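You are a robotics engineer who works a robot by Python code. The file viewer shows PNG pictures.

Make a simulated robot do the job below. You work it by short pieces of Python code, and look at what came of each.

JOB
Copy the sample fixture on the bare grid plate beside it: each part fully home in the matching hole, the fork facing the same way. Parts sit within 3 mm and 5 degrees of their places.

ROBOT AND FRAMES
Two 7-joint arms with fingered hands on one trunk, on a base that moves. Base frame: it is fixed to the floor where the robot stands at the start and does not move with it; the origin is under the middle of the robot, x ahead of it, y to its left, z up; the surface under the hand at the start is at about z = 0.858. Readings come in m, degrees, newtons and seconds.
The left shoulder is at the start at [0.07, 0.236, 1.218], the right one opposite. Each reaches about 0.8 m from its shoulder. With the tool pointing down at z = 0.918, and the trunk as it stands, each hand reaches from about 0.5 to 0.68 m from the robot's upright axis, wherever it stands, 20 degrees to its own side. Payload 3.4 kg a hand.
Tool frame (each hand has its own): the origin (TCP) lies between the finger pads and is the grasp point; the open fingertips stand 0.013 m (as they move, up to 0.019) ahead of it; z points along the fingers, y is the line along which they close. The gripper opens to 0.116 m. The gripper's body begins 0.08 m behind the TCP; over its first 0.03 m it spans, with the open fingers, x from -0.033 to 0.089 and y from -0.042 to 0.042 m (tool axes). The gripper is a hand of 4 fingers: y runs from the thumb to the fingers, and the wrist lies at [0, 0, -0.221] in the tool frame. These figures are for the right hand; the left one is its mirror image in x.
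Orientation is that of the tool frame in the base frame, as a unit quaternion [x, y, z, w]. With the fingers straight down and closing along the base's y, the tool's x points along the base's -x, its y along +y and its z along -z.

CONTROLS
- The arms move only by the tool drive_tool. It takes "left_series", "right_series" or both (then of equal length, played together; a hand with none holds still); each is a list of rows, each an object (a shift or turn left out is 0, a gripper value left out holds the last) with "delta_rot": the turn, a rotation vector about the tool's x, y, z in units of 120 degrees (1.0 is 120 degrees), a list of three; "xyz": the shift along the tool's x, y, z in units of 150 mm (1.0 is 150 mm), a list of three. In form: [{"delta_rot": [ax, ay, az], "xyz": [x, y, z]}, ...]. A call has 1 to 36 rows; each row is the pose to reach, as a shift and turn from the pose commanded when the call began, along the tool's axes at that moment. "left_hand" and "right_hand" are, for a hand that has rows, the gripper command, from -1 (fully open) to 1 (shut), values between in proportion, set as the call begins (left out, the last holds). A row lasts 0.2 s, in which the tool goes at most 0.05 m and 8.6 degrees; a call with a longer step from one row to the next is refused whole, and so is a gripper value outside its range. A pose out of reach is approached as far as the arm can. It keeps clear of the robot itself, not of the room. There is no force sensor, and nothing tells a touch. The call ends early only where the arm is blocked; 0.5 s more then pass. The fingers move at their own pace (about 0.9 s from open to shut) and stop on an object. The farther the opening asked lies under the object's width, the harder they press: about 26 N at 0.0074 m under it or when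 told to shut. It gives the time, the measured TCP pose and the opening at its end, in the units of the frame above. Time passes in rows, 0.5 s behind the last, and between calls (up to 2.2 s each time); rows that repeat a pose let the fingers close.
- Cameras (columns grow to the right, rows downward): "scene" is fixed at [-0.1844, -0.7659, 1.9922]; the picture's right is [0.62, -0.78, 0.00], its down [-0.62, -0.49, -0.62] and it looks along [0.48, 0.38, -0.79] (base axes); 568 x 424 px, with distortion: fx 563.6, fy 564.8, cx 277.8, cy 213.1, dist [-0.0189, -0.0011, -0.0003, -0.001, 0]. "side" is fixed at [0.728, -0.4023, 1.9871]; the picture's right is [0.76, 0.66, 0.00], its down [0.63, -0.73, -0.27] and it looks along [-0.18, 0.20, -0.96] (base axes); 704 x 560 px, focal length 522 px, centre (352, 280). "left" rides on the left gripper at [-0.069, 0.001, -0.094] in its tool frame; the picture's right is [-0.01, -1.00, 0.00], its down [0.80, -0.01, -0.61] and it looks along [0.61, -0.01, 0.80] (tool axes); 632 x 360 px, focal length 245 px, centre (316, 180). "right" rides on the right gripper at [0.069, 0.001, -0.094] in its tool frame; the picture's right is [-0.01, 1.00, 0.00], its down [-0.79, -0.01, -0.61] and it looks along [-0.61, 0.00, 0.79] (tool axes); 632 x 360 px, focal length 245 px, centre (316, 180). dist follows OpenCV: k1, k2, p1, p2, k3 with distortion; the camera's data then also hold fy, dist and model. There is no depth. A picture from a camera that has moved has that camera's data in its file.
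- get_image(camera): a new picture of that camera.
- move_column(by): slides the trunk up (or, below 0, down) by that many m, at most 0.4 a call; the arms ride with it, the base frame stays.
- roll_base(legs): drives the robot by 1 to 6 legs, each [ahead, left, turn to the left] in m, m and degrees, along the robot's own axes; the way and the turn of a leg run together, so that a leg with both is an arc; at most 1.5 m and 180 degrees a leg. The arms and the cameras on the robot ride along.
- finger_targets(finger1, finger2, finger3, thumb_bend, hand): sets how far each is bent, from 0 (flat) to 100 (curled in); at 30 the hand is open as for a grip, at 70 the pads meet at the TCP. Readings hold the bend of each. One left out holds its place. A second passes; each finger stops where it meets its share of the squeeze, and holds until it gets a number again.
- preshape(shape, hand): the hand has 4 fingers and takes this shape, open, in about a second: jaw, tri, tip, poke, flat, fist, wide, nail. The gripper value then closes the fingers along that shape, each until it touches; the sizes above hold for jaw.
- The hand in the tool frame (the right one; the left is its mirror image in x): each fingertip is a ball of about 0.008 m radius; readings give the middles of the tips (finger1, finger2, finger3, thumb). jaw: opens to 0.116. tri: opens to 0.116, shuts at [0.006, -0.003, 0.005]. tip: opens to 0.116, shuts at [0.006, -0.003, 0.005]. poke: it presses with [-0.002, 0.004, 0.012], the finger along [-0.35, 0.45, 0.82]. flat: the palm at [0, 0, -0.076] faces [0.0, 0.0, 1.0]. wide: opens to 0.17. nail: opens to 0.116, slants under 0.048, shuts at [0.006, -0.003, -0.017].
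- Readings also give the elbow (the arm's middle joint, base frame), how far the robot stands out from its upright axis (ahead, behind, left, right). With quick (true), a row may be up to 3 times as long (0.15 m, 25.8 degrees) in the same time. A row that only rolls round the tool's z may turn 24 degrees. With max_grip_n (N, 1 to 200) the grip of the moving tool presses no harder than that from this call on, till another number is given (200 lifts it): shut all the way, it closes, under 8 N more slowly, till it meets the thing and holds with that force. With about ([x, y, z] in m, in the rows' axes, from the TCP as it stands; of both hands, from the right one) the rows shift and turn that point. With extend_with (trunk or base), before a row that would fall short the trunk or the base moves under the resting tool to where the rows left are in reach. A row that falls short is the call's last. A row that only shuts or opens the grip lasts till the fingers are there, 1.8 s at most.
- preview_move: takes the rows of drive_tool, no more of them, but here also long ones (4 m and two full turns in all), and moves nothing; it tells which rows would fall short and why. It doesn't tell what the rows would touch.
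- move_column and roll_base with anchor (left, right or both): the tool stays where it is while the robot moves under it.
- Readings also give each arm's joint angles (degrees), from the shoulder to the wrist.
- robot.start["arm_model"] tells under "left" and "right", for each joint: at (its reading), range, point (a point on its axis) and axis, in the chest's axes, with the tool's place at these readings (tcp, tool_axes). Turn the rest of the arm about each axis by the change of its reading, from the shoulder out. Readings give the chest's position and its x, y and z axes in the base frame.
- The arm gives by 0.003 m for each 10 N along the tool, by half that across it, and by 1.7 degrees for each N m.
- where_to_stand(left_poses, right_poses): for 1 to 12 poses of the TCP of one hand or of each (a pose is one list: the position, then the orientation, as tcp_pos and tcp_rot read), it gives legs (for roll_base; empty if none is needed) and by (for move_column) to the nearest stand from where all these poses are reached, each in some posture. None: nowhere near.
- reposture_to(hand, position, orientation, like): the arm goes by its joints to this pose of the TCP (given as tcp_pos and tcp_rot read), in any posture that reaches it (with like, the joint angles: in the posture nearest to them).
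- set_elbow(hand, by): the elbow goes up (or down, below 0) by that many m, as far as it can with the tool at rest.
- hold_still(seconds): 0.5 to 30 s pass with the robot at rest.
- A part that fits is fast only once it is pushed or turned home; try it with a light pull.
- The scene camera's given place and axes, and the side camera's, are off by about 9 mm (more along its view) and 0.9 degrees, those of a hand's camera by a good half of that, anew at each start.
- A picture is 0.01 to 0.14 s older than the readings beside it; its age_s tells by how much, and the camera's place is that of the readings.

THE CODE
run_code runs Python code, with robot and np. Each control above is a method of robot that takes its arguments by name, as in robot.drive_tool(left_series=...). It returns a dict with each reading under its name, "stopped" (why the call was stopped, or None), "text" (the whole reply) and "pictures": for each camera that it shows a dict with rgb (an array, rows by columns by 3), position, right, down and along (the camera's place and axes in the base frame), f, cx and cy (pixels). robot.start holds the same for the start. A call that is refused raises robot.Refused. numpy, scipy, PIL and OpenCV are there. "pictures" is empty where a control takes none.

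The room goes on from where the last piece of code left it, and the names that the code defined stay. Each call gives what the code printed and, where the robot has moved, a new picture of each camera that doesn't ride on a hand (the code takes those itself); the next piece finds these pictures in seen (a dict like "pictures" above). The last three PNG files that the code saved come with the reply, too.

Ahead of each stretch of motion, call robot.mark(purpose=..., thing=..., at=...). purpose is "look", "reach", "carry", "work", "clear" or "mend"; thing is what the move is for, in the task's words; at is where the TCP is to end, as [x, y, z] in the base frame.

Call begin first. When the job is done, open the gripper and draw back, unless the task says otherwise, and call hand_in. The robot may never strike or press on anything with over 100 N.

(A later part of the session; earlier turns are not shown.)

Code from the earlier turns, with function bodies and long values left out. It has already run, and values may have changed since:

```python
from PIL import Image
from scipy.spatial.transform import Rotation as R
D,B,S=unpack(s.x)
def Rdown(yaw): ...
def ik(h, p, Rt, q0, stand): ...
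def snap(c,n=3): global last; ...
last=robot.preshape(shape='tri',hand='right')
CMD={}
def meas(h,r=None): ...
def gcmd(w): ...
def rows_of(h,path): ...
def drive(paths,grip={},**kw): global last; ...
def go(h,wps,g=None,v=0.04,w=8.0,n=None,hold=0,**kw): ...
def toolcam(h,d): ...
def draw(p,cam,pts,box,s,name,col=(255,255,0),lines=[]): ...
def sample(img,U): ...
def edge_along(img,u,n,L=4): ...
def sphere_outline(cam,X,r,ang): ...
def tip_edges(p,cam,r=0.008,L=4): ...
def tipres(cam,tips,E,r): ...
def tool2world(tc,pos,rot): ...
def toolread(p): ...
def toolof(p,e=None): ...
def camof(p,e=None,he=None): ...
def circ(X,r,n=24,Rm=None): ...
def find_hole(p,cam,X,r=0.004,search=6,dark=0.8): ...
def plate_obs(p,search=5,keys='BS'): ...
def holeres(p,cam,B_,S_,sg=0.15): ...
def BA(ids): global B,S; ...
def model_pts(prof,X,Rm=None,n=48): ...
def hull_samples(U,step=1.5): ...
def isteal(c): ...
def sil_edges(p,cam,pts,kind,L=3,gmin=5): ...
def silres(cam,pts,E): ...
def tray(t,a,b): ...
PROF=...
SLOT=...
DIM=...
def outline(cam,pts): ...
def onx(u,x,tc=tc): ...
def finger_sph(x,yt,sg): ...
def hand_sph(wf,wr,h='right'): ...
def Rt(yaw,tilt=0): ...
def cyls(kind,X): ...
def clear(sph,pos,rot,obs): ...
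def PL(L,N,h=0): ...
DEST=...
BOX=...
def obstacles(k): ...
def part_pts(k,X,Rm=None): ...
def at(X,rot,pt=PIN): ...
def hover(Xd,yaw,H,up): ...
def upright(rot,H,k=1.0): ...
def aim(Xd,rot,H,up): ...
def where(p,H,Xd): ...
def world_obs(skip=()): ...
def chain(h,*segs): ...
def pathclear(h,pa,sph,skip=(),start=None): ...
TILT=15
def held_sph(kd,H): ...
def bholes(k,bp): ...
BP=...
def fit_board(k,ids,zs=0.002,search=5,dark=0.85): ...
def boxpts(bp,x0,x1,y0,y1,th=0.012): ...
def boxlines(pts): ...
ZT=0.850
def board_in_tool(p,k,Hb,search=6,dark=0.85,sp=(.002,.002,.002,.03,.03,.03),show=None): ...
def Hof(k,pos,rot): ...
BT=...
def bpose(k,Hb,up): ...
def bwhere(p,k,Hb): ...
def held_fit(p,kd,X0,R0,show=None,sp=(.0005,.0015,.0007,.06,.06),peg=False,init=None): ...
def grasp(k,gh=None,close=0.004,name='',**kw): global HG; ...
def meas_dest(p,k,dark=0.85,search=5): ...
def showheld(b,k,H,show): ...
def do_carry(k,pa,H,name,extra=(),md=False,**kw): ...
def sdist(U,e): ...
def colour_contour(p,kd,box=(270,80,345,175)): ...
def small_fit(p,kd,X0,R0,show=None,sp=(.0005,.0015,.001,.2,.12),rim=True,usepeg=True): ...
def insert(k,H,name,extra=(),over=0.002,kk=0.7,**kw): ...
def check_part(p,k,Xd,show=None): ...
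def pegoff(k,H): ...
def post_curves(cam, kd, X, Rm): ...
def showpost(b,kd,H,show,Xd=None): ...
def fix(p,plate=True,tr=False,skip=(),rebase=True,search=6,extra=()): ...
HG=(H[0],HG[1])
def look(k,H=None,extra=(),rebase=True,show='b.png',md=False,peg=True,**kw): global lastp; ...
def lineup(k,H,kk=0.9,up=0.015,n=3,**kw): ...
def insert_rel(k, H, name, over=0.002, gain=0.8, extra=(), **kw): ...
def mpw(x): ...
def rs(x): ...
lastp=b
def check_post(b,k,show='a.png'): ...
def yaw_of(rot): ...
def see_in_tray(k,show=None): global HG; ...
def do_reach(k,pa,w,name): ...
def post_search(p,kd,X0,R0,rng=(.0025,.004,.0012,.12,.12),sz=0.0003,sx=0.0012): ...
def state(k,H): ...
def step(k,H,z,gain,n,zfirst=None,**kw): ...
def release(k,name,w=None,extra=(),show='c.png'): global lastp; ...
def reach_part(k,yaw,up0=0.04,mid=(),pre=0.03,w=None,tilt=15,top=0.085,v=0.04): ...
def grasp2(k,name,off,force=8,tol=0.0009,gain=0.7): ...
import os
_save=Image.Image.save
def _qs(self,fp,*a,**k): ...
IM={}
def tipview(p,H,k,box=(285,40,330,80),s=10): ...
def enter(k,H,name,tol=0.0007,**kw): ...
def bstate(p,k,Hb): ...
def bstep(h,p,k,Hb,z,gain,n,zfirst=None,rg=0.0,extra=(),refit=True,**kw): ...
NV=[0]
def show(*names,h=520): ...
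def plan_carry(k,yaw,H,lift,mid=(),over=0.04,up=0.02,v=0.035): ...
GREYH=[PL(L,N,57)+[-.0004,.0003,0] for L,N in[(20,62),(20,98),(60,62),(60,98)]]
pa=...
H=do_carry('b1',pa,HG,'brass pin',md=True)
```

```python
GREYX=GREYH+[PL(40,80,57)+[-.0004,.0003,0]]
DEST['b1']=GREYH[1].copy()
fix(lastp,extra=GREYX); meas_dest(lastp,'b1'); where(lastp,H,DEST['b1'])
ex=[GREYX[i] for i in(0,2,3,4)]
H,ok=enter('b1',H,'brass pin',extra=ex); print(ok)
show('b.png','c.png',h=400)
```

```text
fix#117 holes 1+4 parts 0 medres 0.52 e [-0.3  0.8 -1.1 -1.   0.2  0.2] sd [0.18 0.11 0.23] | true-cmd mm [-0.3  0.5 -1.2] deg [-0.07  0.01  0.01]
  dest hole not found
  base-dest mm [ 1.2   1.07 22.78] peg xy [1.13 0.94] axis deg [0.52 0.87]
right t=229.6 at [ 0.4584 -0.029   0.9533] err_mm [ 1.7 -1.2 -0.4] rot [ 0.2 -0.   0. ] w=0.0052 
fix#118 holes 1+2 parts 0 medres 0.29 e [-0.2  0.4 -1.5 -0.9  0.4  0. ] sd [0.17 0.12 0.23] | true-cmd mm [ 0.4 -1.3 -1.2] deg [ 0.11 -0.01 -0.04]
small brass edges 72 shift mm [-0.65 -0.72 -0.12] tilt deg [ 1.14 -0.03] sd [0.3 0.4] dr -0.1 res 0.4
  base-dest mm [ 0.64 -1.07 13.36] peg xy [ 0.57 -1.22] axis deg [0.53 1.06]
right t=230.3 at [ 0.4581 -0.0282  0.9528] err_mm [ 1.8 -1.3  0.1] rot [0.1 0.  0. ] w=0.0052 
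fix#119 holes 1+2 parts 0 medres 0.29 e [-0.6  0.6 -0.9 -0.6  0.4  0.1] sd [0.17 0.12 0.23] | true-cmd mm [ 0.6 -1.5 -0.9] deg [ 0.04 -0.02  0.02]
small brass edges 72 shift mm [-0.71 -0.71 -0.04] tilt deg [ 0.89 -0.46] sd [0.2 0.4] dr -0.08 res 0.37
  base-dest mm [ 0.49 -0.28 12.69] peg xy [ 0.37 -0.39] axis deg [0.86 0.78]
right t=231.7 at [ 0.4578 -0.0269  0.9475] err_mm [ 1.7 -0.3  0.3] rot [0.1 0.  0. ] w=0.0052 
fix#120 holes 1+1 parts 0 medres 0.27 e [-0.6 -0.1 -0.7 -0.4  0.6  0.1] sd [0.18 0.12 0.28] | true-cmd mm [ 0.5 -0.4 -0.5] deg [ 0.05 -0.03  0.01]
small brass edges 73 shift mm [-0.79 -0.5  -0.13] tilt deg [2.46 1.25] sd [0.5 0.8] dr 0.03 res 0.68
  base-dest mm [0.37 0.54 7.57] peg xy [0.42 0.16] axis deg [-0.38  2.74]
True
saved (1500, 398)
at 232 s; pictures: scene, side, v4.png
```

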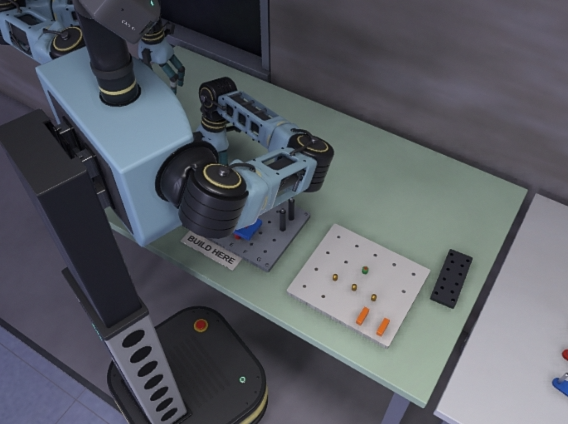

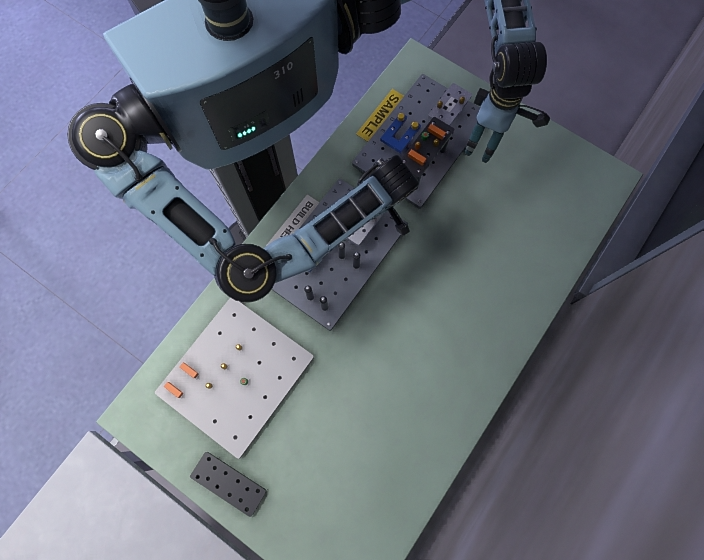

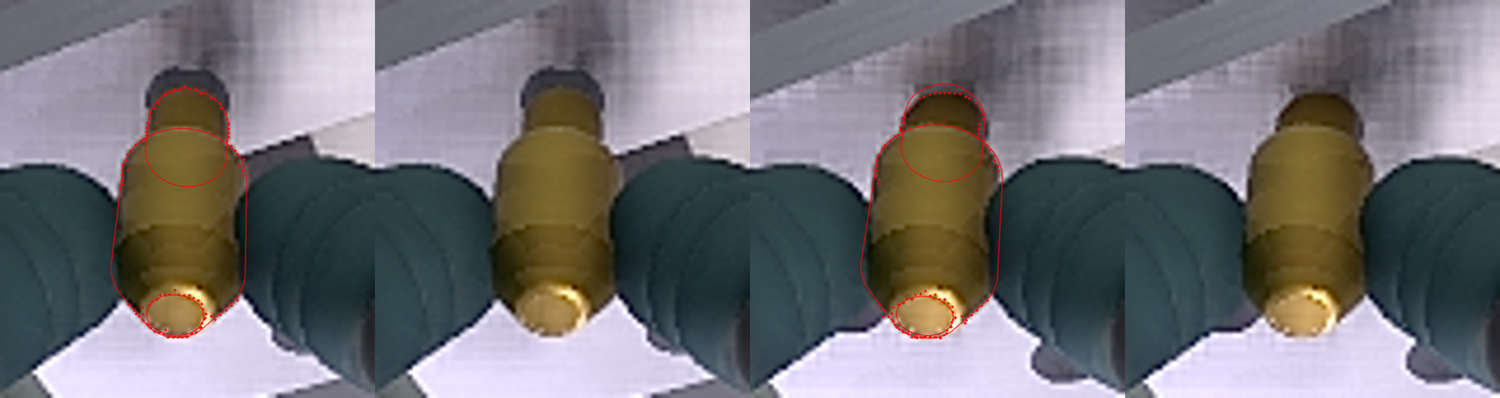

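```python
H=step('b1',H,0.0008,0.4,3,extra=ex,peg=False,show='c.png')
d=release('b1','brass pin',w=0.023,extra=ex); r_=IM['c.png']
assert abs(d[2])<0.0015
pa,w=reach_part('b2',170,up0=0.035,top=0.06,pre=0.016,mid=[at(PL(60,90,118),Rt(165,15)),at(PL(285,70,114),Rt(168,15))])
a,off=do_reach('b2',pa,w,'brass pin')
a,b,H=grasp2('b2','brass pin',off)
show(r_,'a.png',h=400)
pa=plan_carry('b2',165,HG,0.05,mid=[at(PL(295,55,116),Rt(168,15)),at(PL(110,58,118),Rt(165,15))],over=0.045,up=0.022,v=0.04)
```

```text
right t=232.7 at [ 0.4574 -0.029   0.9409] err_mm [ 1.5 -2.3  0.4] rot [0.1 0.  0. ] w=0.0052 
fix#121 holes 1+2 parts 0 medres 0.37 e [-0.7  0.5 -0.7  0.6  0.2  0.7] sd [0.15 0.1  0.21] | true-cmd mm [ 0.3 -1.2 -0.2] deg [ 0.09 -0.03  0.04]
small brass edges 57 shift mm [-0.72 -0.66 -0.06] tilt deg [ 0.79 -0.25] sd [0.4 0.7] dr -0.01 res 0.39
  base-dest mm [-0.17  0.2   1.13] peg xy [-0.26  0.11] axis deg [0.63 0.69]
right t=234.2 at [ 0.4568 -0.0274  0.9413] err_mm [ 0.9 -0.7  0.8] rot [0.1 0.  0. ] w=0.0216 
fix#122 holes 1+2 parts 0 medres 0.42 e [-0.6  0.4 -0.9  0.4  0.   0.7] sd [0.15 0.1  0.21] | true-cmd mm [-0.6 -1.  -0.9] deg [ 0.09 -0.04  0.01]
small brass edges 69 shift mm [-0.25 -0.02  0.78] tilt deg [-1.76 -3.55] sd [0.3 0.5] dr 0.03 res 0.36
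  base-dest mm [-0.21  0.37  0.8 ] peg xy [-0.63  0.73] axis deg [ 2.97 -2.62]
  clearance mm [ 4  7 14 22 30 30 29 30 28 27 36 57 74 42 30 22 19 17  7]
right t=238.3 at [ 0.4215 -0.4346  0.8988] err_mm [-0.3  1.   0.3] rot [-0.2  0.  -0. ] w=0.023 
fix#123 holes 2+2 parts 3 medres 0.08 e [-0.3  0.2 -0.6 -0.6  0.6  0.2] sd [0.08 0.08 0.1 ] | true-cmd mm [-0.5  1.3 -0.1] deg [-0.13 -0.01 -0.05]
  part-pinch mm [  0.6   -0.66 -15.91] tool frame [ 4.79  0.51 15.19]
right t=239.6 at [ 0.423  -0.4375  0.8845] err_mm [ 0.8 -1.4  1.9] rot [-0.2  0.  -0. ] w=0.023 
fix#124 holes 2+1 parts 3 medres 0.11 e [-1.7  1.1 -1.4 -0.1 -0.9  0.2] sd [0.06 0.08 0.09] | true-cmd mm [-0.7 -0.8  0.9] deg [-0.14 -0.09 -0.04]
  part-pinch mm [ 0.34  1.94 -1.  ] tool frame [ 0.25 -1.97  0.97]
right t=240.1 at [ 0.4252 -0.4341  0.883 ] err_mm [2.6 0.1 1.4] rot [-0.2  0.  -0. ] w=0.0232 
fix#125 holes 2+1 parts 3 medres 0.09 e [-2.2 -0.  -0.4 -1.3 -1.4 -0.2] sd [0.07 0.08 0.09] | true-cmd mm [-0.4 -0.8  1. ] deg [-0.23 -0.16 -0.11]
  part-pinch mm [-0.27  0.02 -0.15] tool frame [-0.23  0.02  0.22]
right t=241.4 at [ 0.4254 -0.4339  0.8833] err_mm [2.8 0.3 1.7] rot [-0.4 -0.1 -0.1] w=0.003 
  tips [0.0191, 0.0137, 0.0052] [0.0193, -0.0107, 0.0058]
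small brass edges 61 shift mm [-0.33  0.65  0.22] tilt deg [ 1.08 -2.19] sd [0.4 0.6] dr 0.02 res 0.55
saved (1500, 398)
  clearance mm [12 17 24 40 72 67 51 33 32 37 36 32 35 42 30 26 22]
  clearance mm [39 39 40 48 79 89 61 34 27 33 39 27 28 35 20 16 12]
  at dest, boards aside:
  clearance mm [11]
at 241 s; pictures: scene, side, v5.png
```

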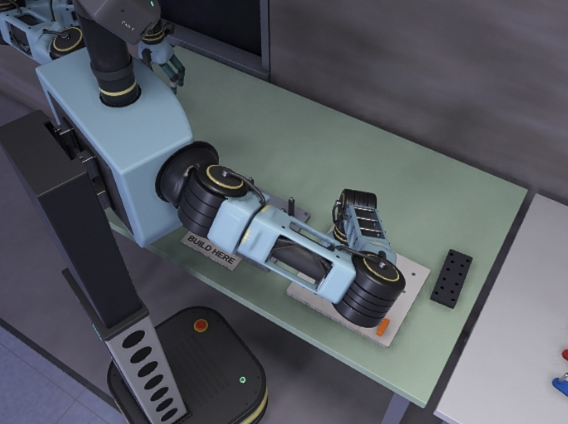

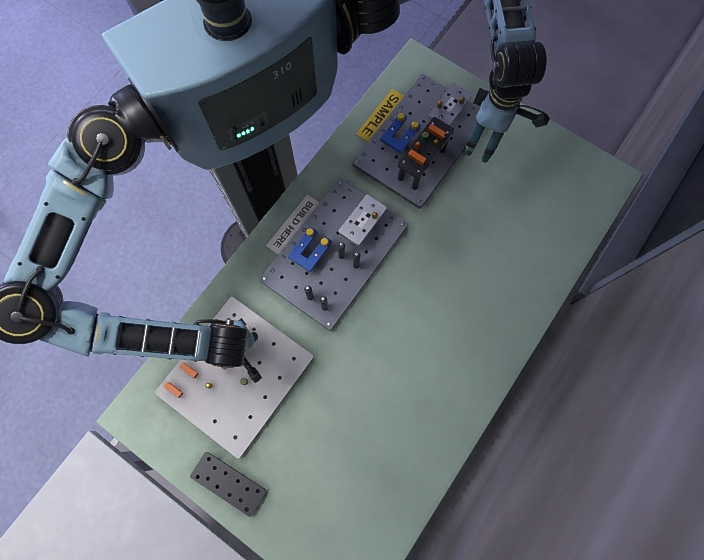

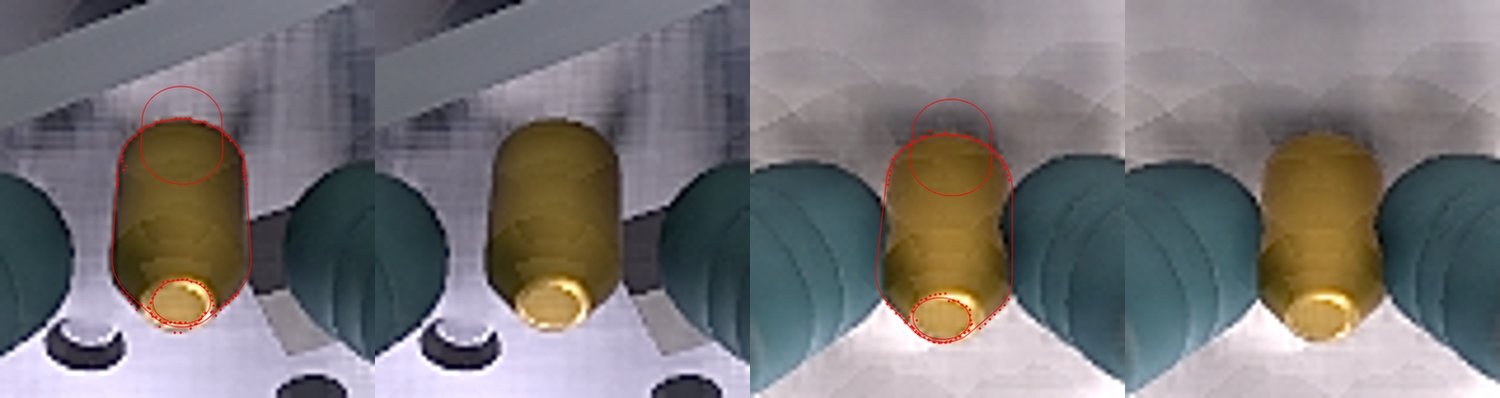

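```python
ex=[GREYX[i] for i in(0,3,4)]
H=do_carry('b2',pa,HG,'brass pin',md=True,extra=ex); hv=lastp; g_=IM['b.png']
c=camof(hv); draw(hv,c,[],(130,0,430,200),4,'a.png',lines=[outline(c,part_pts('b1',DEST['b1']))]); show('a.png',h=560)
H,ok=enter('b2',H,'brass pin',extra=ex); print(ok)
show(g_,'c.png',h=400)
```

```text
right t=245.4 at [ 0.4266 -0.0721  0.9623] err_mm [ 1.1 -0.9  1.2] rot [ 0.1 -0.2  0.1] w=0.0031 
fix#127 holes 2+3 parts 0 medres 0.42 e [-0.4  0.4 -0.8  0.   0.4  0.5] sd [0.12 0.14 0.24] | true-cmd mm [-0.2 -0.4  0.5] deg [ 0.09 -0.24  0.12]
  dest hole not found
small brass edges 71 shift mm [-0.21  0.77 -0.28] tilt deg [ 0.08 -0.08] sd [0.2 0.4] dr -0.1 res 0.34
  base-dest mm [-0.12 -1.18 22.27] peg xy [-0.12 -1.14] axis deg [-0.   -0.28]
saved (840, 560)
right t=246.3 at [ 0.4261 -0.0717  0.9533] err_mm [ 0.7 -1.  -0.5] rot [-0.1  0.1  0. ] w=0.0031 
fix#128 holes 2+2 parts 0 medres 0.62 e [-0.6  0.8  0.   0.4 -0.5  1. ] sd [0.14 0.14 0.27] | true-cmd mm [-0.  -0.6 -0.3] deg [-0.05  0.    0.07]
small brass edges 74 shift mm [-0.29  0.79 -0.13] tilt deg [ 0.33 -0.42] sd [0.2 0.4] dr -0.09 res 0.34
  base-dest mm [-0.04 -0.86 14.38] peg xy [-0.09 -0.85] axis deg [ 0.39 -0.07]
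right t=246.9 at [ 0.4258 -0.0702  0.9538] err_mm [ 0.4 -0.1  1.9] rot [-0.1  0.1  0. ] w=0.0031 
fix#129 holes 1+2 parts 0 medres 0.18 e [-0.1  0.1 -1.2  0.1 -0.5 -0.1] sd [0.15 0.15 0.32] | true-cmd mm [-0.2 -0.2  0.3] deg [-0.09  0.01 -0.01]
small brass edges 74 shift mm [-0.14  0.79 -0.39] tilt deg [ 0.19 -0.31] sd [0.2 0.4] dr -0.07 res 0.28
  base-dest mm [-0.31  0.16 12.77] peg xy [-0.35  0.18] axis deg [ 0.26 -0.15]
right t=248.1 at [ 0.4255 -0.0703  0.9468] err_mm [-0.2 -0.1  0.5] rot [0.  0.1 0. ] w=0.0031 
fix#130 holes 1+2 parts 0 medres 0.30 e [ 0.4  0.4 -1.1 -0.2 -0.6  0.4] sd [0.15 0.14 0.31] | true-cmd mm [ 0.   0.2 -0.2] deg [0.02 0.03 0.04]
small brass edges 67 shift mm [-0.42  0.93 -0.23] tilt deg [0.93 1.27] sd [0.4 0.7] dr -0.04 res 0.63
  base-dest mm [0.64 0.12 6.93] peg xy [0.79 0.  ] axis deg [-1.06  0.87]
True
saved (1500, 398)
at 248 s; pictures: scene, side, v6.png, v7.png
```

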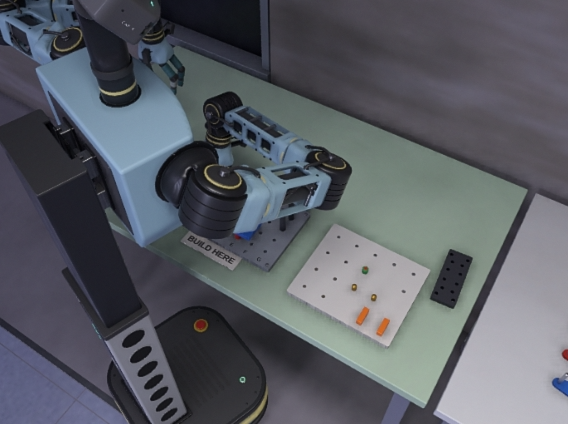

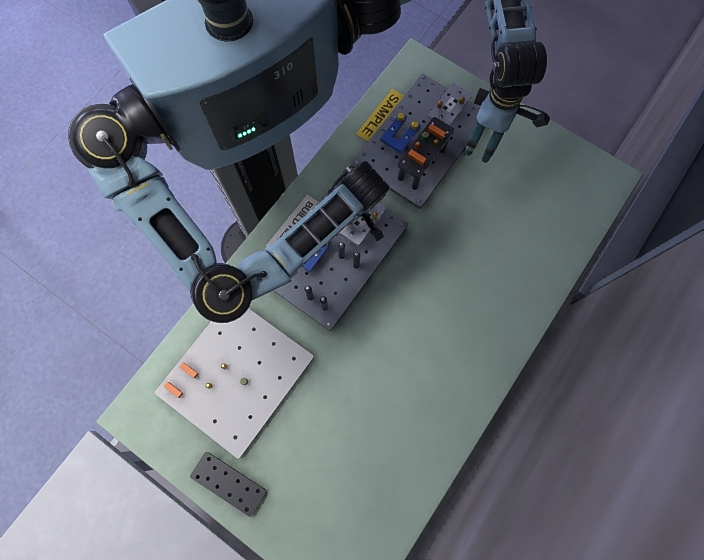

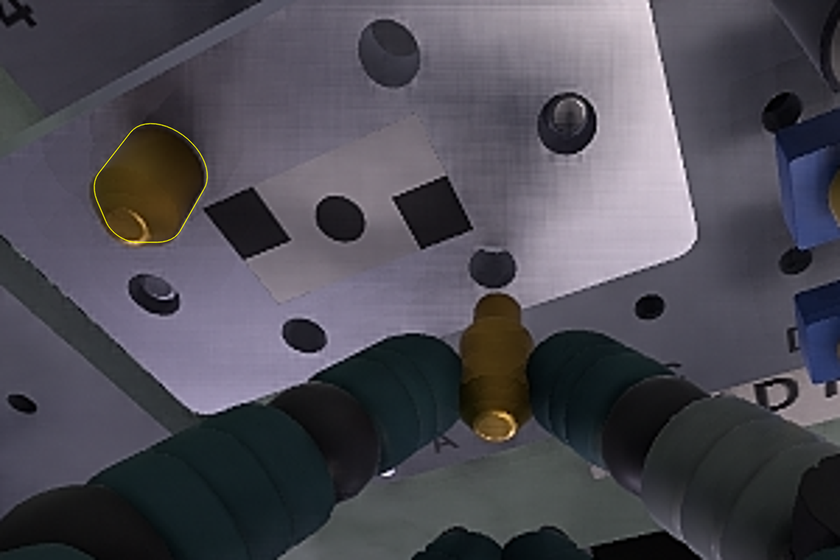

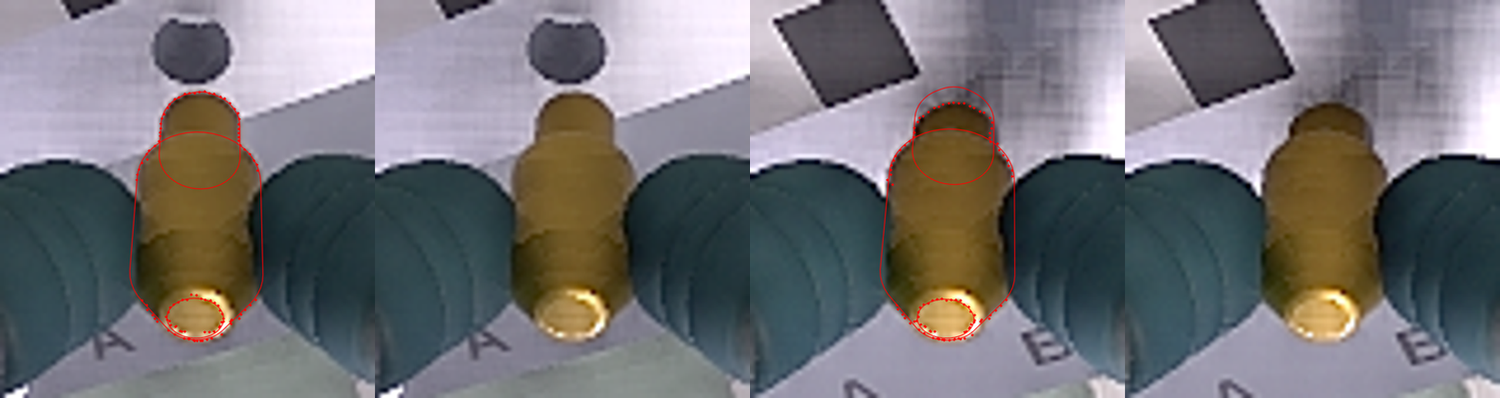

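```python
H=step('b2',H,0.0006,0.4,3,extra=ex,peg=False,show='c.png')
d=release('b2','brass pin',w=0.023,extra=ex); show('c.png',h=400)
by=np.degrees(BP['blackb'][3])+180; GB=np.r_[BP['blackb'][:2],ZT+0.013]+R.from_euler('z',BP['blackb'][3]).apply([0.004,0,0])
p0,r0=CMD['right']
pa=chain('right',([(p0+[0,0,0.04],None)],dict(v=0.015,ease=False)),([at(PL(110,70,122),Rt(167,12)),(PL(290,110,125),Rt(177,6)),(GB+[0,0.01,0.065],by)],dict(v=0.04,ease=False)),([(GB+[0,0,0.04],by)],dict(n=2)),([(GB+[0,0,0.032],by)],dict(n=2)))
pathclear('right',pa,hand_sph(0.067,0.067))
print(robot.preview_move(right_series=rows_of('right',pa+[(GB,Rdown(by))]))['text'])
for dz in(0.09,0.04): q,e,m=ik('right',GB,Rdown(by),np.array([60,40,-70,30,-100,70,-120.]),(0.1857,-0.0895,-13.7,dz)); print(q.round(),e,m)
```

```text
right t=248.9 at [ 0.4264 -0.0712  0.9403] err_mm [ 1.  -1.   0.3] rot [0.  0.1 0. ] w=0.0031 
fix#131 holes 0+2 parts 0 medres 0.39 e [-0.5  0.5 -0.5 -0.2 -0.  -0.1] sd [0.2  0.2  0.47] | true-cmd mm [ 0.1 -0.1  0. ] deg [0.02 0.01 0.02]
small brass edges 60 shift mm [-0.11  0.88 -0.32] tilt deg [ 0.54 -0.78] sd [0.4 0.7] dr -0.02 res 0.34
  base-dest mm [-0.17  0.14  0.71] peg xy [-0.29  0.14] axis deg [ 0.8  -0.03]
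right t=250.3 at [ 0.4259 -0.0717  0.9398] err_mm [ 0.5 -1.5 -0.2] rot [0.  0.1 0. ] w=0.0255 
fix#132 holes 0+2 parts 0 medres 0.44 e [-0.7  0.6 -0.5 -0.2 -0.  -0. ] sd [0.21 0.21 0.48] | true-cmd mm [-0.4 -0.5 -0.4] deg [0.03 0.   0.03]
small brass edges 68 shift mm [-0.39 -0.43  0.97] tilt deg [ 0.61 -0.64] sd [0.4 0.6] dr -0.09 res 0.45
  base-dest mm [0.36 0.25 0.97] peg xy [0.25 0.19] axis deg [0.78 0.43]
saved (752, 400)
  clearance mm [  4   9  18  30  39  35  33  34  32  31  43  66  83  81  81  78  81  97 122 145 145 145 144]
every row is in reach
right fingertips at the last pose, as now bent (base frame): [[0.641, -0.667, 0.86], [0.604, -0.673, 0.86], [0.597, -0.636, 0.86], [0.634, -0.628, 0.86]]
[  63.   35.  -83.   26.  -92.   67. -124.] 0.013352287084251124 24.06323034698792
[  68.   45.  -86.   43.  -92.   71. -116.] 0.001814478603621543 41.359778047752435
at 250 s; pictures: scene, side, v8.png
```

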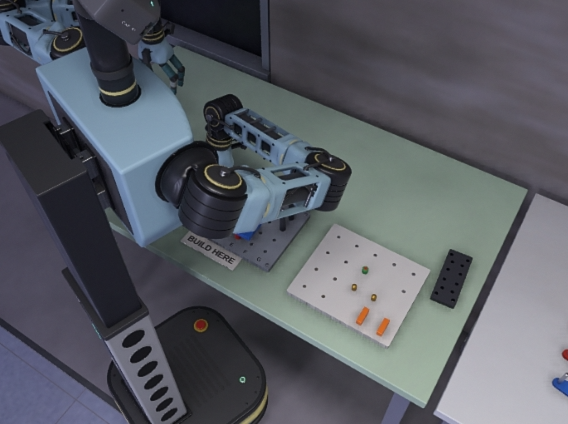

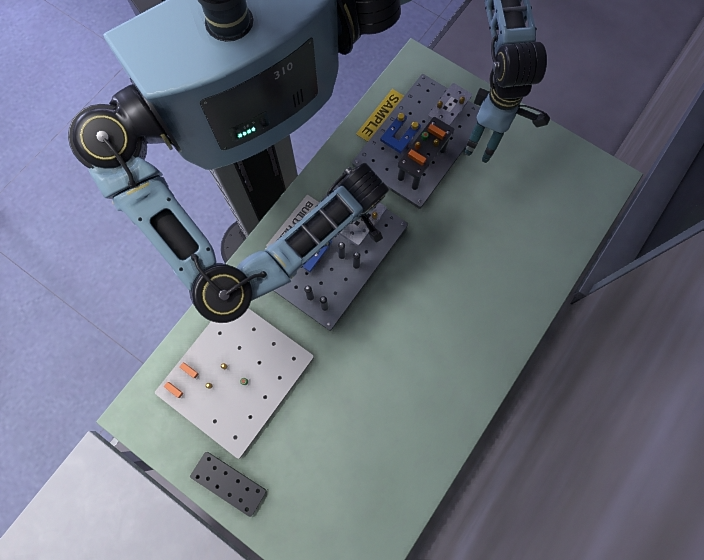

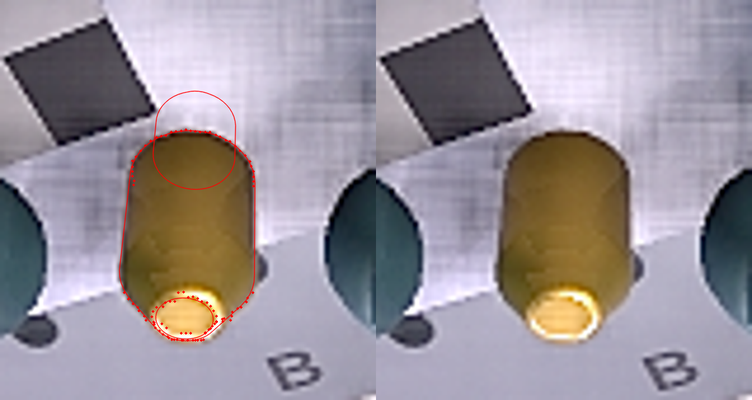

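```python
c0=clear(hand_sph(0.067,0.067),*CMD['right'],world_obs(skip=list(BOX))); print(c0)
robot.mark(purpose='reach',thing='black board',at=[float(v) for v in GB])
if c0>0.005: drive({'right':pa},{'right':gcmd(0.067)},max_grip_n=200)
else:
    drive({'right':pa[:6]}); drive({'right':pa[6:]},{'right':gcmd(0.067)},max_grip_n=200)
a=snap('right'); fix(a,tr=True,plate=False,rebase=False)
Hb=board_in_tool(a,'blackb',Hof('blackb',*toolof(a)),show='a.png',sp=(.002,.002,.002,.004,.004,.01),dark=0.9); print(Hb[0],(Hb[1]*Hof('blackb',GB,Rdown(by))[1].inv()).as_rotvec(degrees=True))
print(last['right_joint angles'],last['trunk travel left (down, up)']); show('a.png',h=700)
```

```text
0.0036089629441813896
right t=252.1 at [ 0.4633 -0.1739  0.9922] err_mm [ 2.4  2.8 -0.7] rot [-0.2  0.4 -0.1] w=0.0249 
right t=256.7 at [ 0.6193 -0.6522  0.8974] err_mm [ 0.6 -1.1  2.4] rot [-0.   0.1 -0.1] w=0.0652 
fix#133 holes 0+2 parts 0 medres 0.34 e [-0.2  0.2 -0.4 -1.1 -0.2 -0. ] sd [0.38 0.29 0.37] | true-cmd mm [-0.4 -0.8  1.1] deg [-0.05  0.06 -0.07]
board blackb holes [0, 2, 3, 4, 5, 6, 7, 8, 9, 10, 11] shift [ 0.09  0.26 -0.37] rot [-0.01 -0.09  0.08] res 0.19 0.62
[-0.0033 -0.0005  0.0334] [ 0.029  -0.021   0.0126]
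[66.9, 42.7, -85.5, 40.5, -92.5, 69.7, -116.7] [-0.815, 0.125]
saved (933, 700)
at 257 s; pictures: scene, side, v9.png
```

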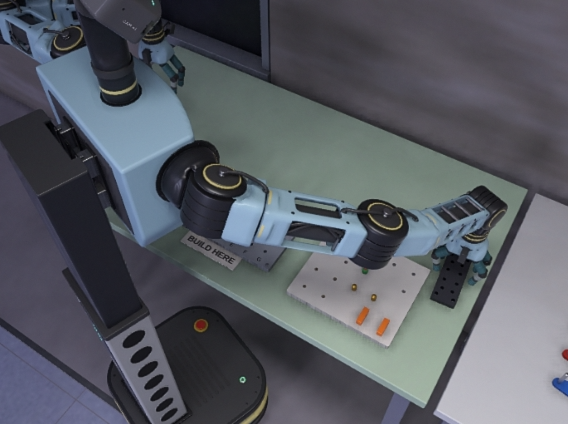

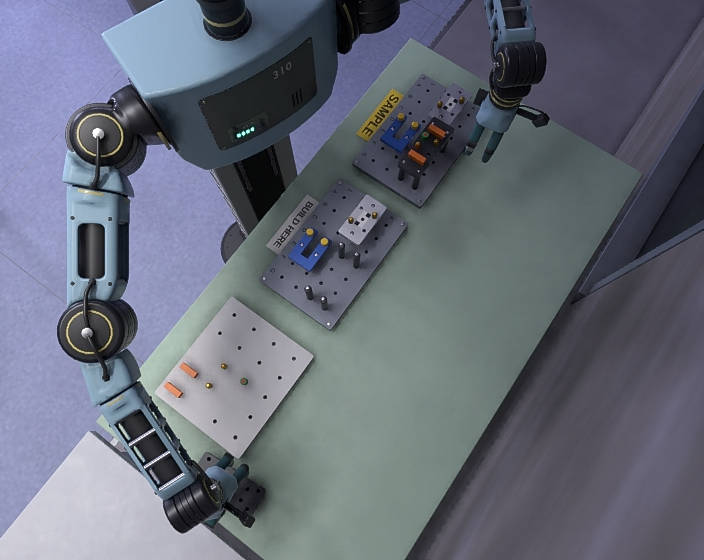

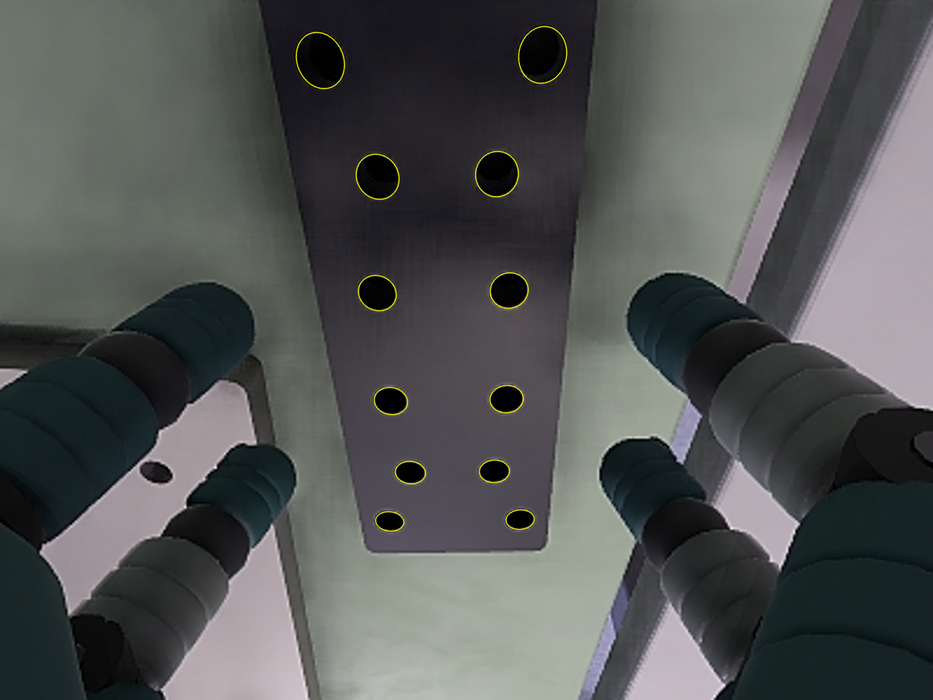

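```python
import inspect
sd_=snap('side'); sc_=snap('scene'); a=snap('right')
Image.fromarray(sd_['rgb']).save('a.png'); Image.fromarray(a['rgb']).save('b.png'); Image.fromarray(sc_['rgb']).save('c.png')
show('a.png','c.png',h=560); show('b.png',h=720)
print(DIM); print(SLOT)
for k in PROF: 
    print(k, PROF[k](DIM[k]))
```

```text
saved (1454, 560)
saved (1264, 720)
{'red': array([0.0079, 0.0246]), 'black': array([0.0079, 0.0696]), 'silver': array([0.008 , 0.0446]), 'yellow': array([0.0079, 0.0122]), 'green': array([0.0074, 0.0129]), 'brass': array([0.0059, 0.0176])}
{'r1': ('red', 2, 0), 'r2': ('red', 2, 1), 'g': ('green', 2, 2), 'y1': ('yellow', 0, 0), 'y2': ('yellow', 0, 1), 's1': ('silver', 3, 4), 's2': ('silver', 2, 4), 'k1': ('black', 3, 0), 'b1': ('brass', 1, 0), 'k2': ('black', 3, 1), 'b2': ('brass', 1, 1), 'k3': ('black', 3, 2), 'b3': ('brass', 1, 2), 'k4': ('black', 3, 3), 'b4': ('brass', 1, 3)}
red [(0, np.float64(0.0079)), (np.float64(0.0246), np.float64(0.0079))]
black [(0, np.float64(0.0079)), (np.float64(0.0696), np.float64(0.0079))]
silver [(0, np.float64(0.008)), (np.float64(0.0446), np.float64(0.008))]
yellow [(0, np.float64(0.0079)), (np.float64(0.0109), np.float64(0.0079)), (np.float64(0.0122), np.float64(0.006600000000000001))]
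green [(0, np.float64(0.007364983872895187)), (np.float64(0.011924730752742939), np.float64(0.007364983872895187)), (np.float64(0.012924730752742938), np.float64(0.006364983872895187))]
brass [(0, np.float64(0.005920742562132514)), (np.float64(0.012598234426292834), np.float64(0.005920742562132514)), (np.float64(0.017598234426292835), np.float64(0.0029207425621325138))]
at 257 s; pictures: v10.png, v11.png
```

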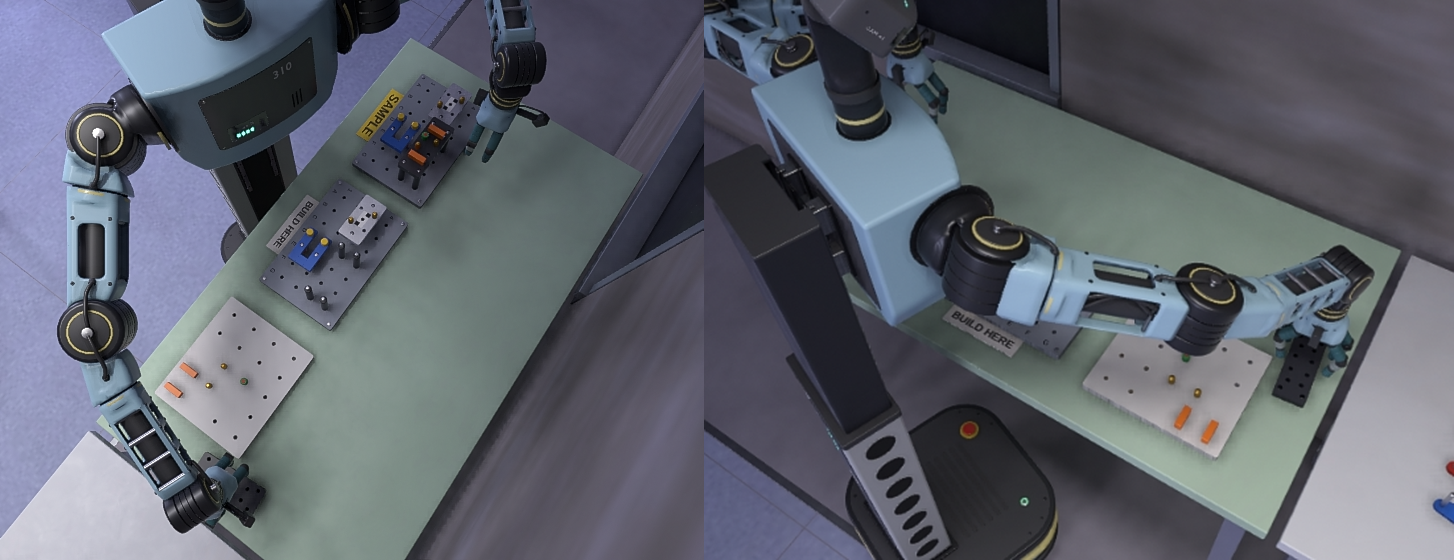

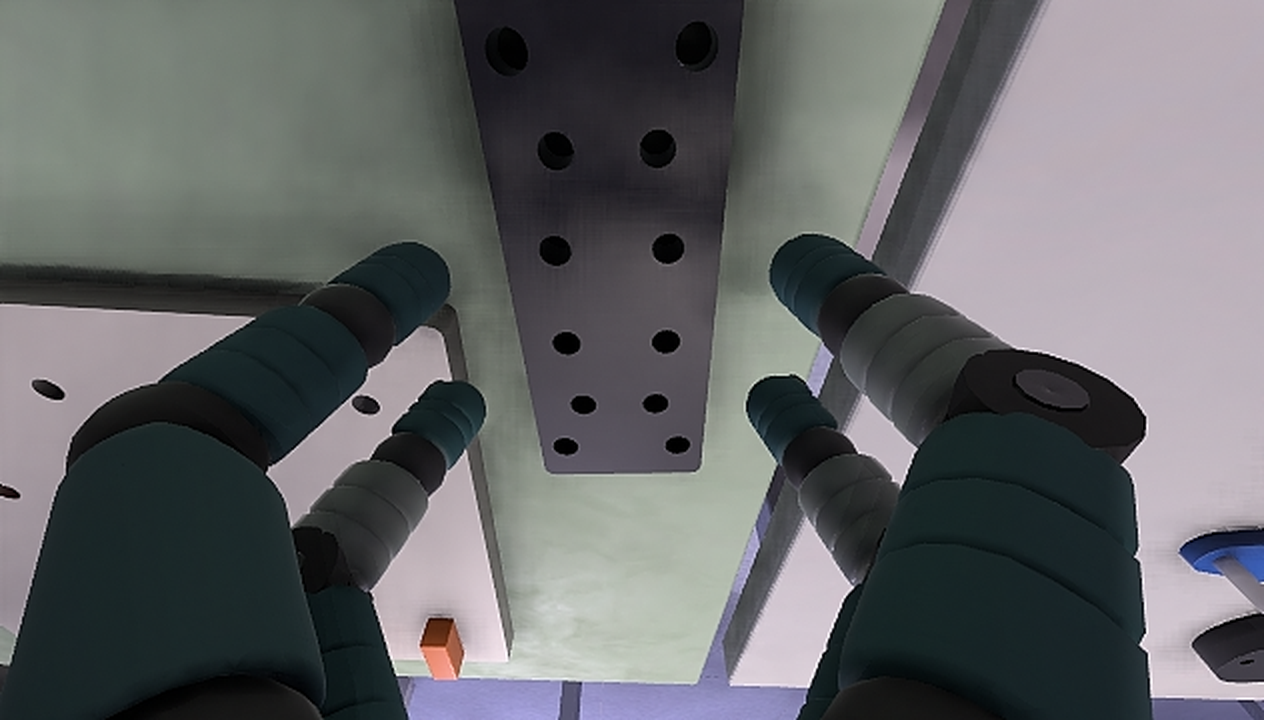

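```python
p0,r0=CMD['right']; tgt=p0+[0,0,-0.0322]+r0.apply([0,-0.0003,0])
robot.mark(purpose='reach',thing='black board',at=[float(v) for v in tgt])
pa=chain('right',([(tgt+[0,0,0.008],None)],dict(n=2)),([(tgt,None)],dict(n=2)))
drive({'right':pa})
a=snap('right'); Hb1=board_in_tool(a,'blackb',(np.array([-0.0033,-0.0002,0.0012]),Hb[1]),dark=0.9,show='a.png'); print(Hb1[0]); print(last['right_fingertips'])
show('a.png',h=700)
```

```text
right t=257.9 at [ 0.6195 -0.6497  0.8653] err_mm [0.8 1.1 2.5] rot [-0.   0.1 -0.2] w=0.0652 
board blackb holes [0, 2, 3, 4, 5, 6, 7, 8, 9, 10, 11] shift [-0.68  0.51  0.24] rot [-0.06 -0.02 -0.06] res 0.16 0.36
[-0.004   0.0003  0.0014]
[[0.0189, 0.0398, 0.0051], [-0.0198, 0.0412, 0.0047], [-0.0192, -0.0408, 0.0053], [0.0193, -0.041, 0.0038]]
saved (933, 700)
at 258 s; pictures: scene, side, v12.png
```

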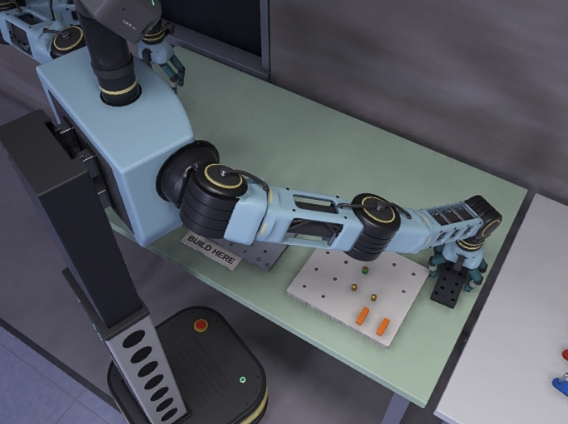

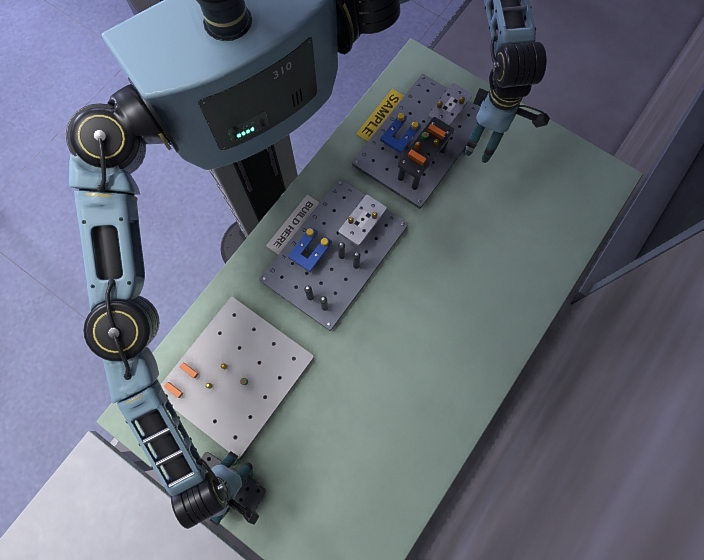

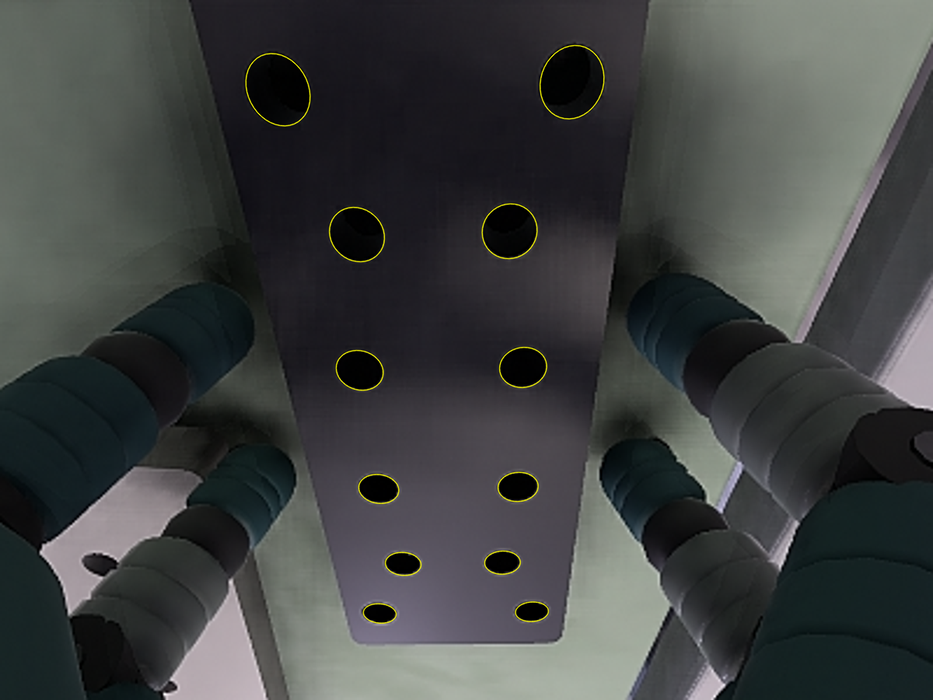

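```python
go('right',[CMD['right']],g=gcmd(0.047),n=1,hold=2)
a=snap('right'); Hb=board_in_tool(a,'blackb',Hb1,dark=0.9,show='a.png'); print(Hb[0],Hb[1].as_matrix().round(3)); print(last['right_fingertips'])
BT['blackb']=(BT['blackb'][0],R.from_euler('z',B[3]-np.pi/2))
print(bpose('blackb',Hb,0.0), yaw_of(bpose('blackb',Hb,0)[1]))
show('a.png',h=600)
```

```text
right t=259.8 at [ 0.6195 -0.6497  0.8648] err_mm [0.8 1.1 2. ] rot [-0.1  0.2 -0.2] w=0.052 
board blackb holes [0, 2, 3, 4, 6, 7, 8, 9, 10, 11] shift [-0.04  0.63 -0.62] rot [0.37 0.02 0.24] res 0.26 0.76
[-0.004   0.0009  0.0008] [[ 1.     0.003  0.   ]
 [ 0.003 -1.     0.006]
 [ 0.    -0.006 -1.   ]]
[[0.0189, 0.0349, 0.0038], [-0.0197, 0.034, 0.0038], [-0.0186, -0.0339, 0.0037], [0.0187, -0.0325, 0.0046]]
(array([ 0.4931, -0.1959,  0.9467]), Rotation.from_matrix(array([[ 0.1035, -0.9946, -0.0058],
                            [-0.9946, -0.1035, -0.0008],
                            [ 0.0002,  0.0058, -1.    ]]))) 95.94220266658466
saved (800, 600)
at 260 s; pictures: scene, side, v13.png
```

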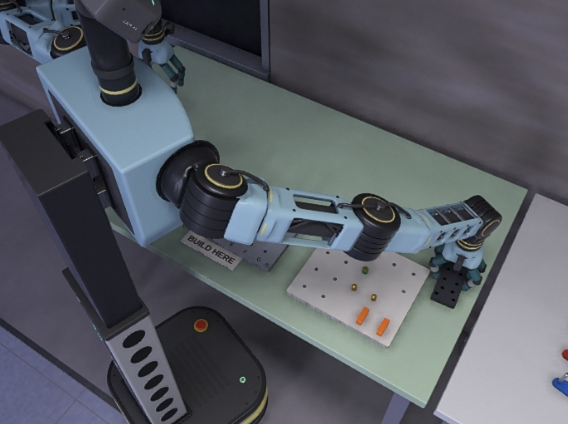

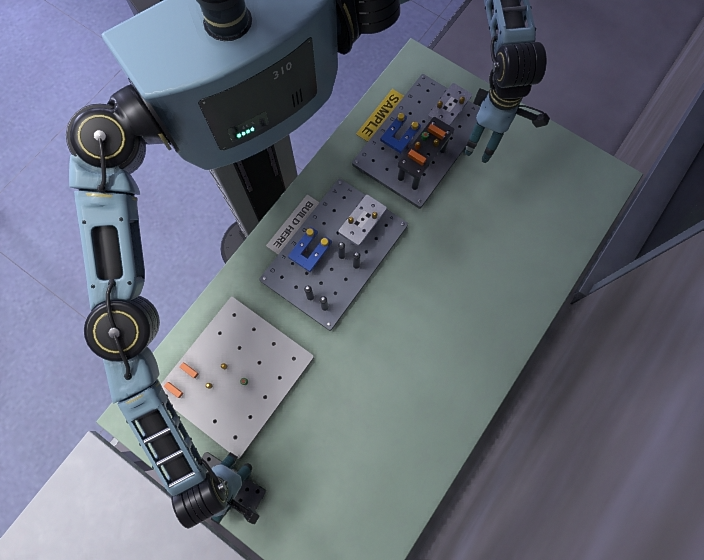

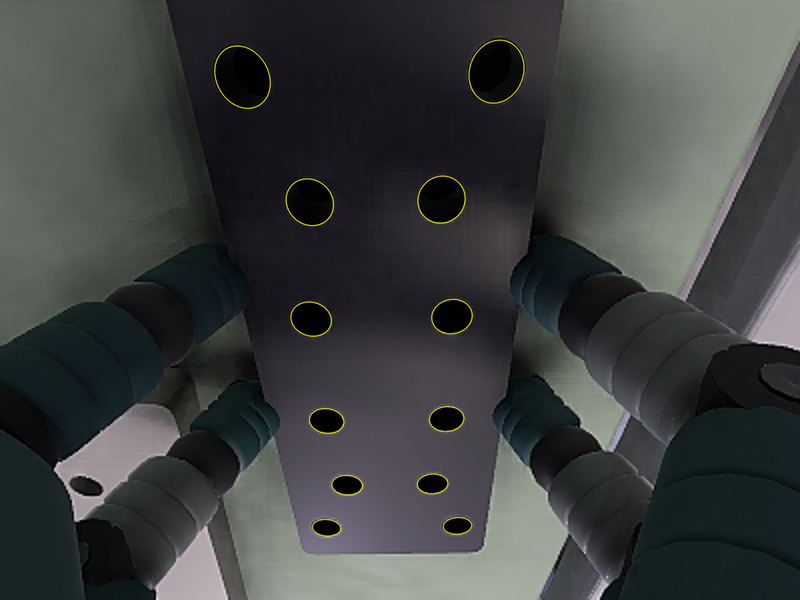

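```python
k='blackb'; p0,r0=CMD['right']; hv=lambda u:bpose(k,Hb,u)
mid=(np.array([0.575,-0.50,0.975]),Rdown(160))
pa=chain('right',([(p0+[0,0,0.012],None)],dict(n=2)),([(p0+[0,0,0.05],None),mid,hv(0.04)],dict(v=0.035,w=7)),([hv(0.026)],dict(n=1)),([hv(0.02)],dict(n=2)))
print(len(pa))
bs=np.array([np.r_[Hb[0]+Hb[1].apply([x,y,-0.006]),0.006] for x in np.linspace(-.07,.07,15) for y in np.linspace(-.022,.022,5)])
pathclear('right',pa,bs); pathclear('right',pa,hand_sph(.055,.055))
r=robot.preview_move(right_series=rows_of('right',pa)); print(r['text'][:800])
```

```text
22
  clearance mm [123 123 123 121  97  84  72  71  78  85  90  80  49  29  26  27  28  29  30  16  13  10]
  clearance mm [138 140 142 144 122 105  97  97  97  90  89  96  82  57  38  30  28  29  36  35  34  32]
every row is in reach
right fingertips at the last pose, as now bent (base frame): [[0.462, -0.218, 0.964], [0.458, -0.18, 0.964], [0.525, -0.173, 0.963], [0.529, -0.211, 0.963]]
at 260 s; pictures: scene, side
```

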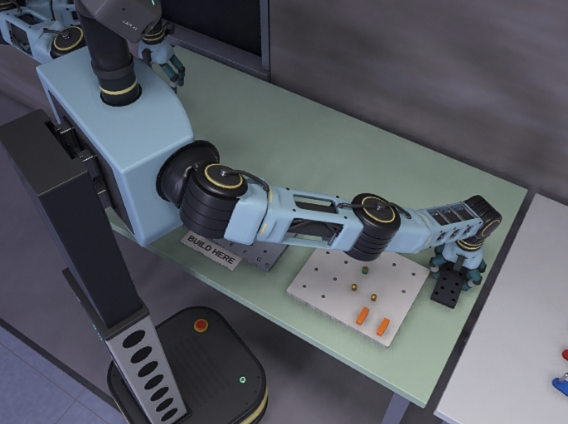

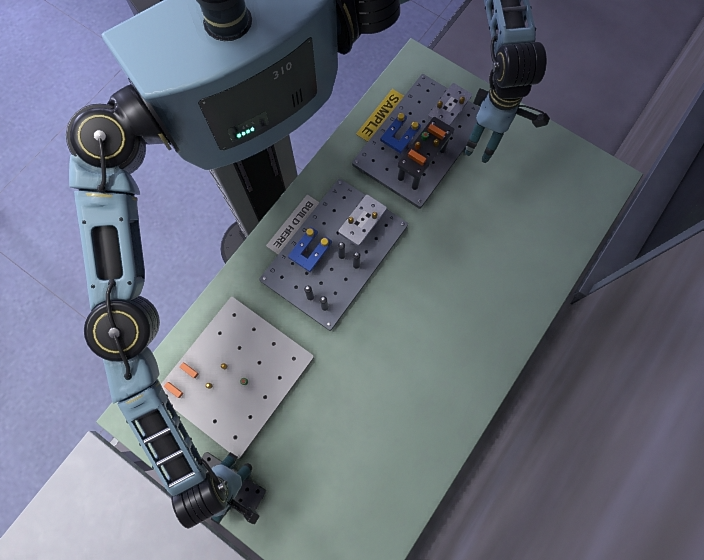

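```python
robot.mark(purpose='carry',thing='black board',at=[float(v) for v in hv(0)[0]])
drive({'right':pa})
a=snap('right'); fix(a); Hb=board_in_tool(a,k,Hb,dark=0.9,show='a.png'); bwhere(a,k,Hb)
c=camof(a)
draw(a,c,[],(0,0,632,360),2.2,'b.png',lines=[circ(DEST[q]+[0,0,0.08],.004,40)[np.r_[0:40,0]] for q in('k1','k2','k3','k4')])
show('b.png',h=790)
```

```text
right t=265.1 at [ 0.4952 -0.1946  0.9682] err_mm [2.1 1.3 1.5] rot [ 0.   0.3 -0.1] w=0.052 
fix#139 holes 3+0 parts 0 medres 0.26 e [-0.2  0.4 -0.9 -0.2 -0.6  0.4] sd [0.22 0.2  0.37] | true-cmd mm [1.5 2.  0.2] deg [ 0.04  0.22 -0.15]
board blackb holes [1, 2, 3, 4, 6, 7, 8, 10, 11] shift [ 0.17 -0.05  0.25] rot [ 0.12  0.93 -0.01] res 0.4 0.98
  board-dest mm [ 1.52  1.83 20.  ] rot [-0.88  0.   -0.13]
saved (1386, 790)
at 265 s; pictures: scene, side, v14.png
```

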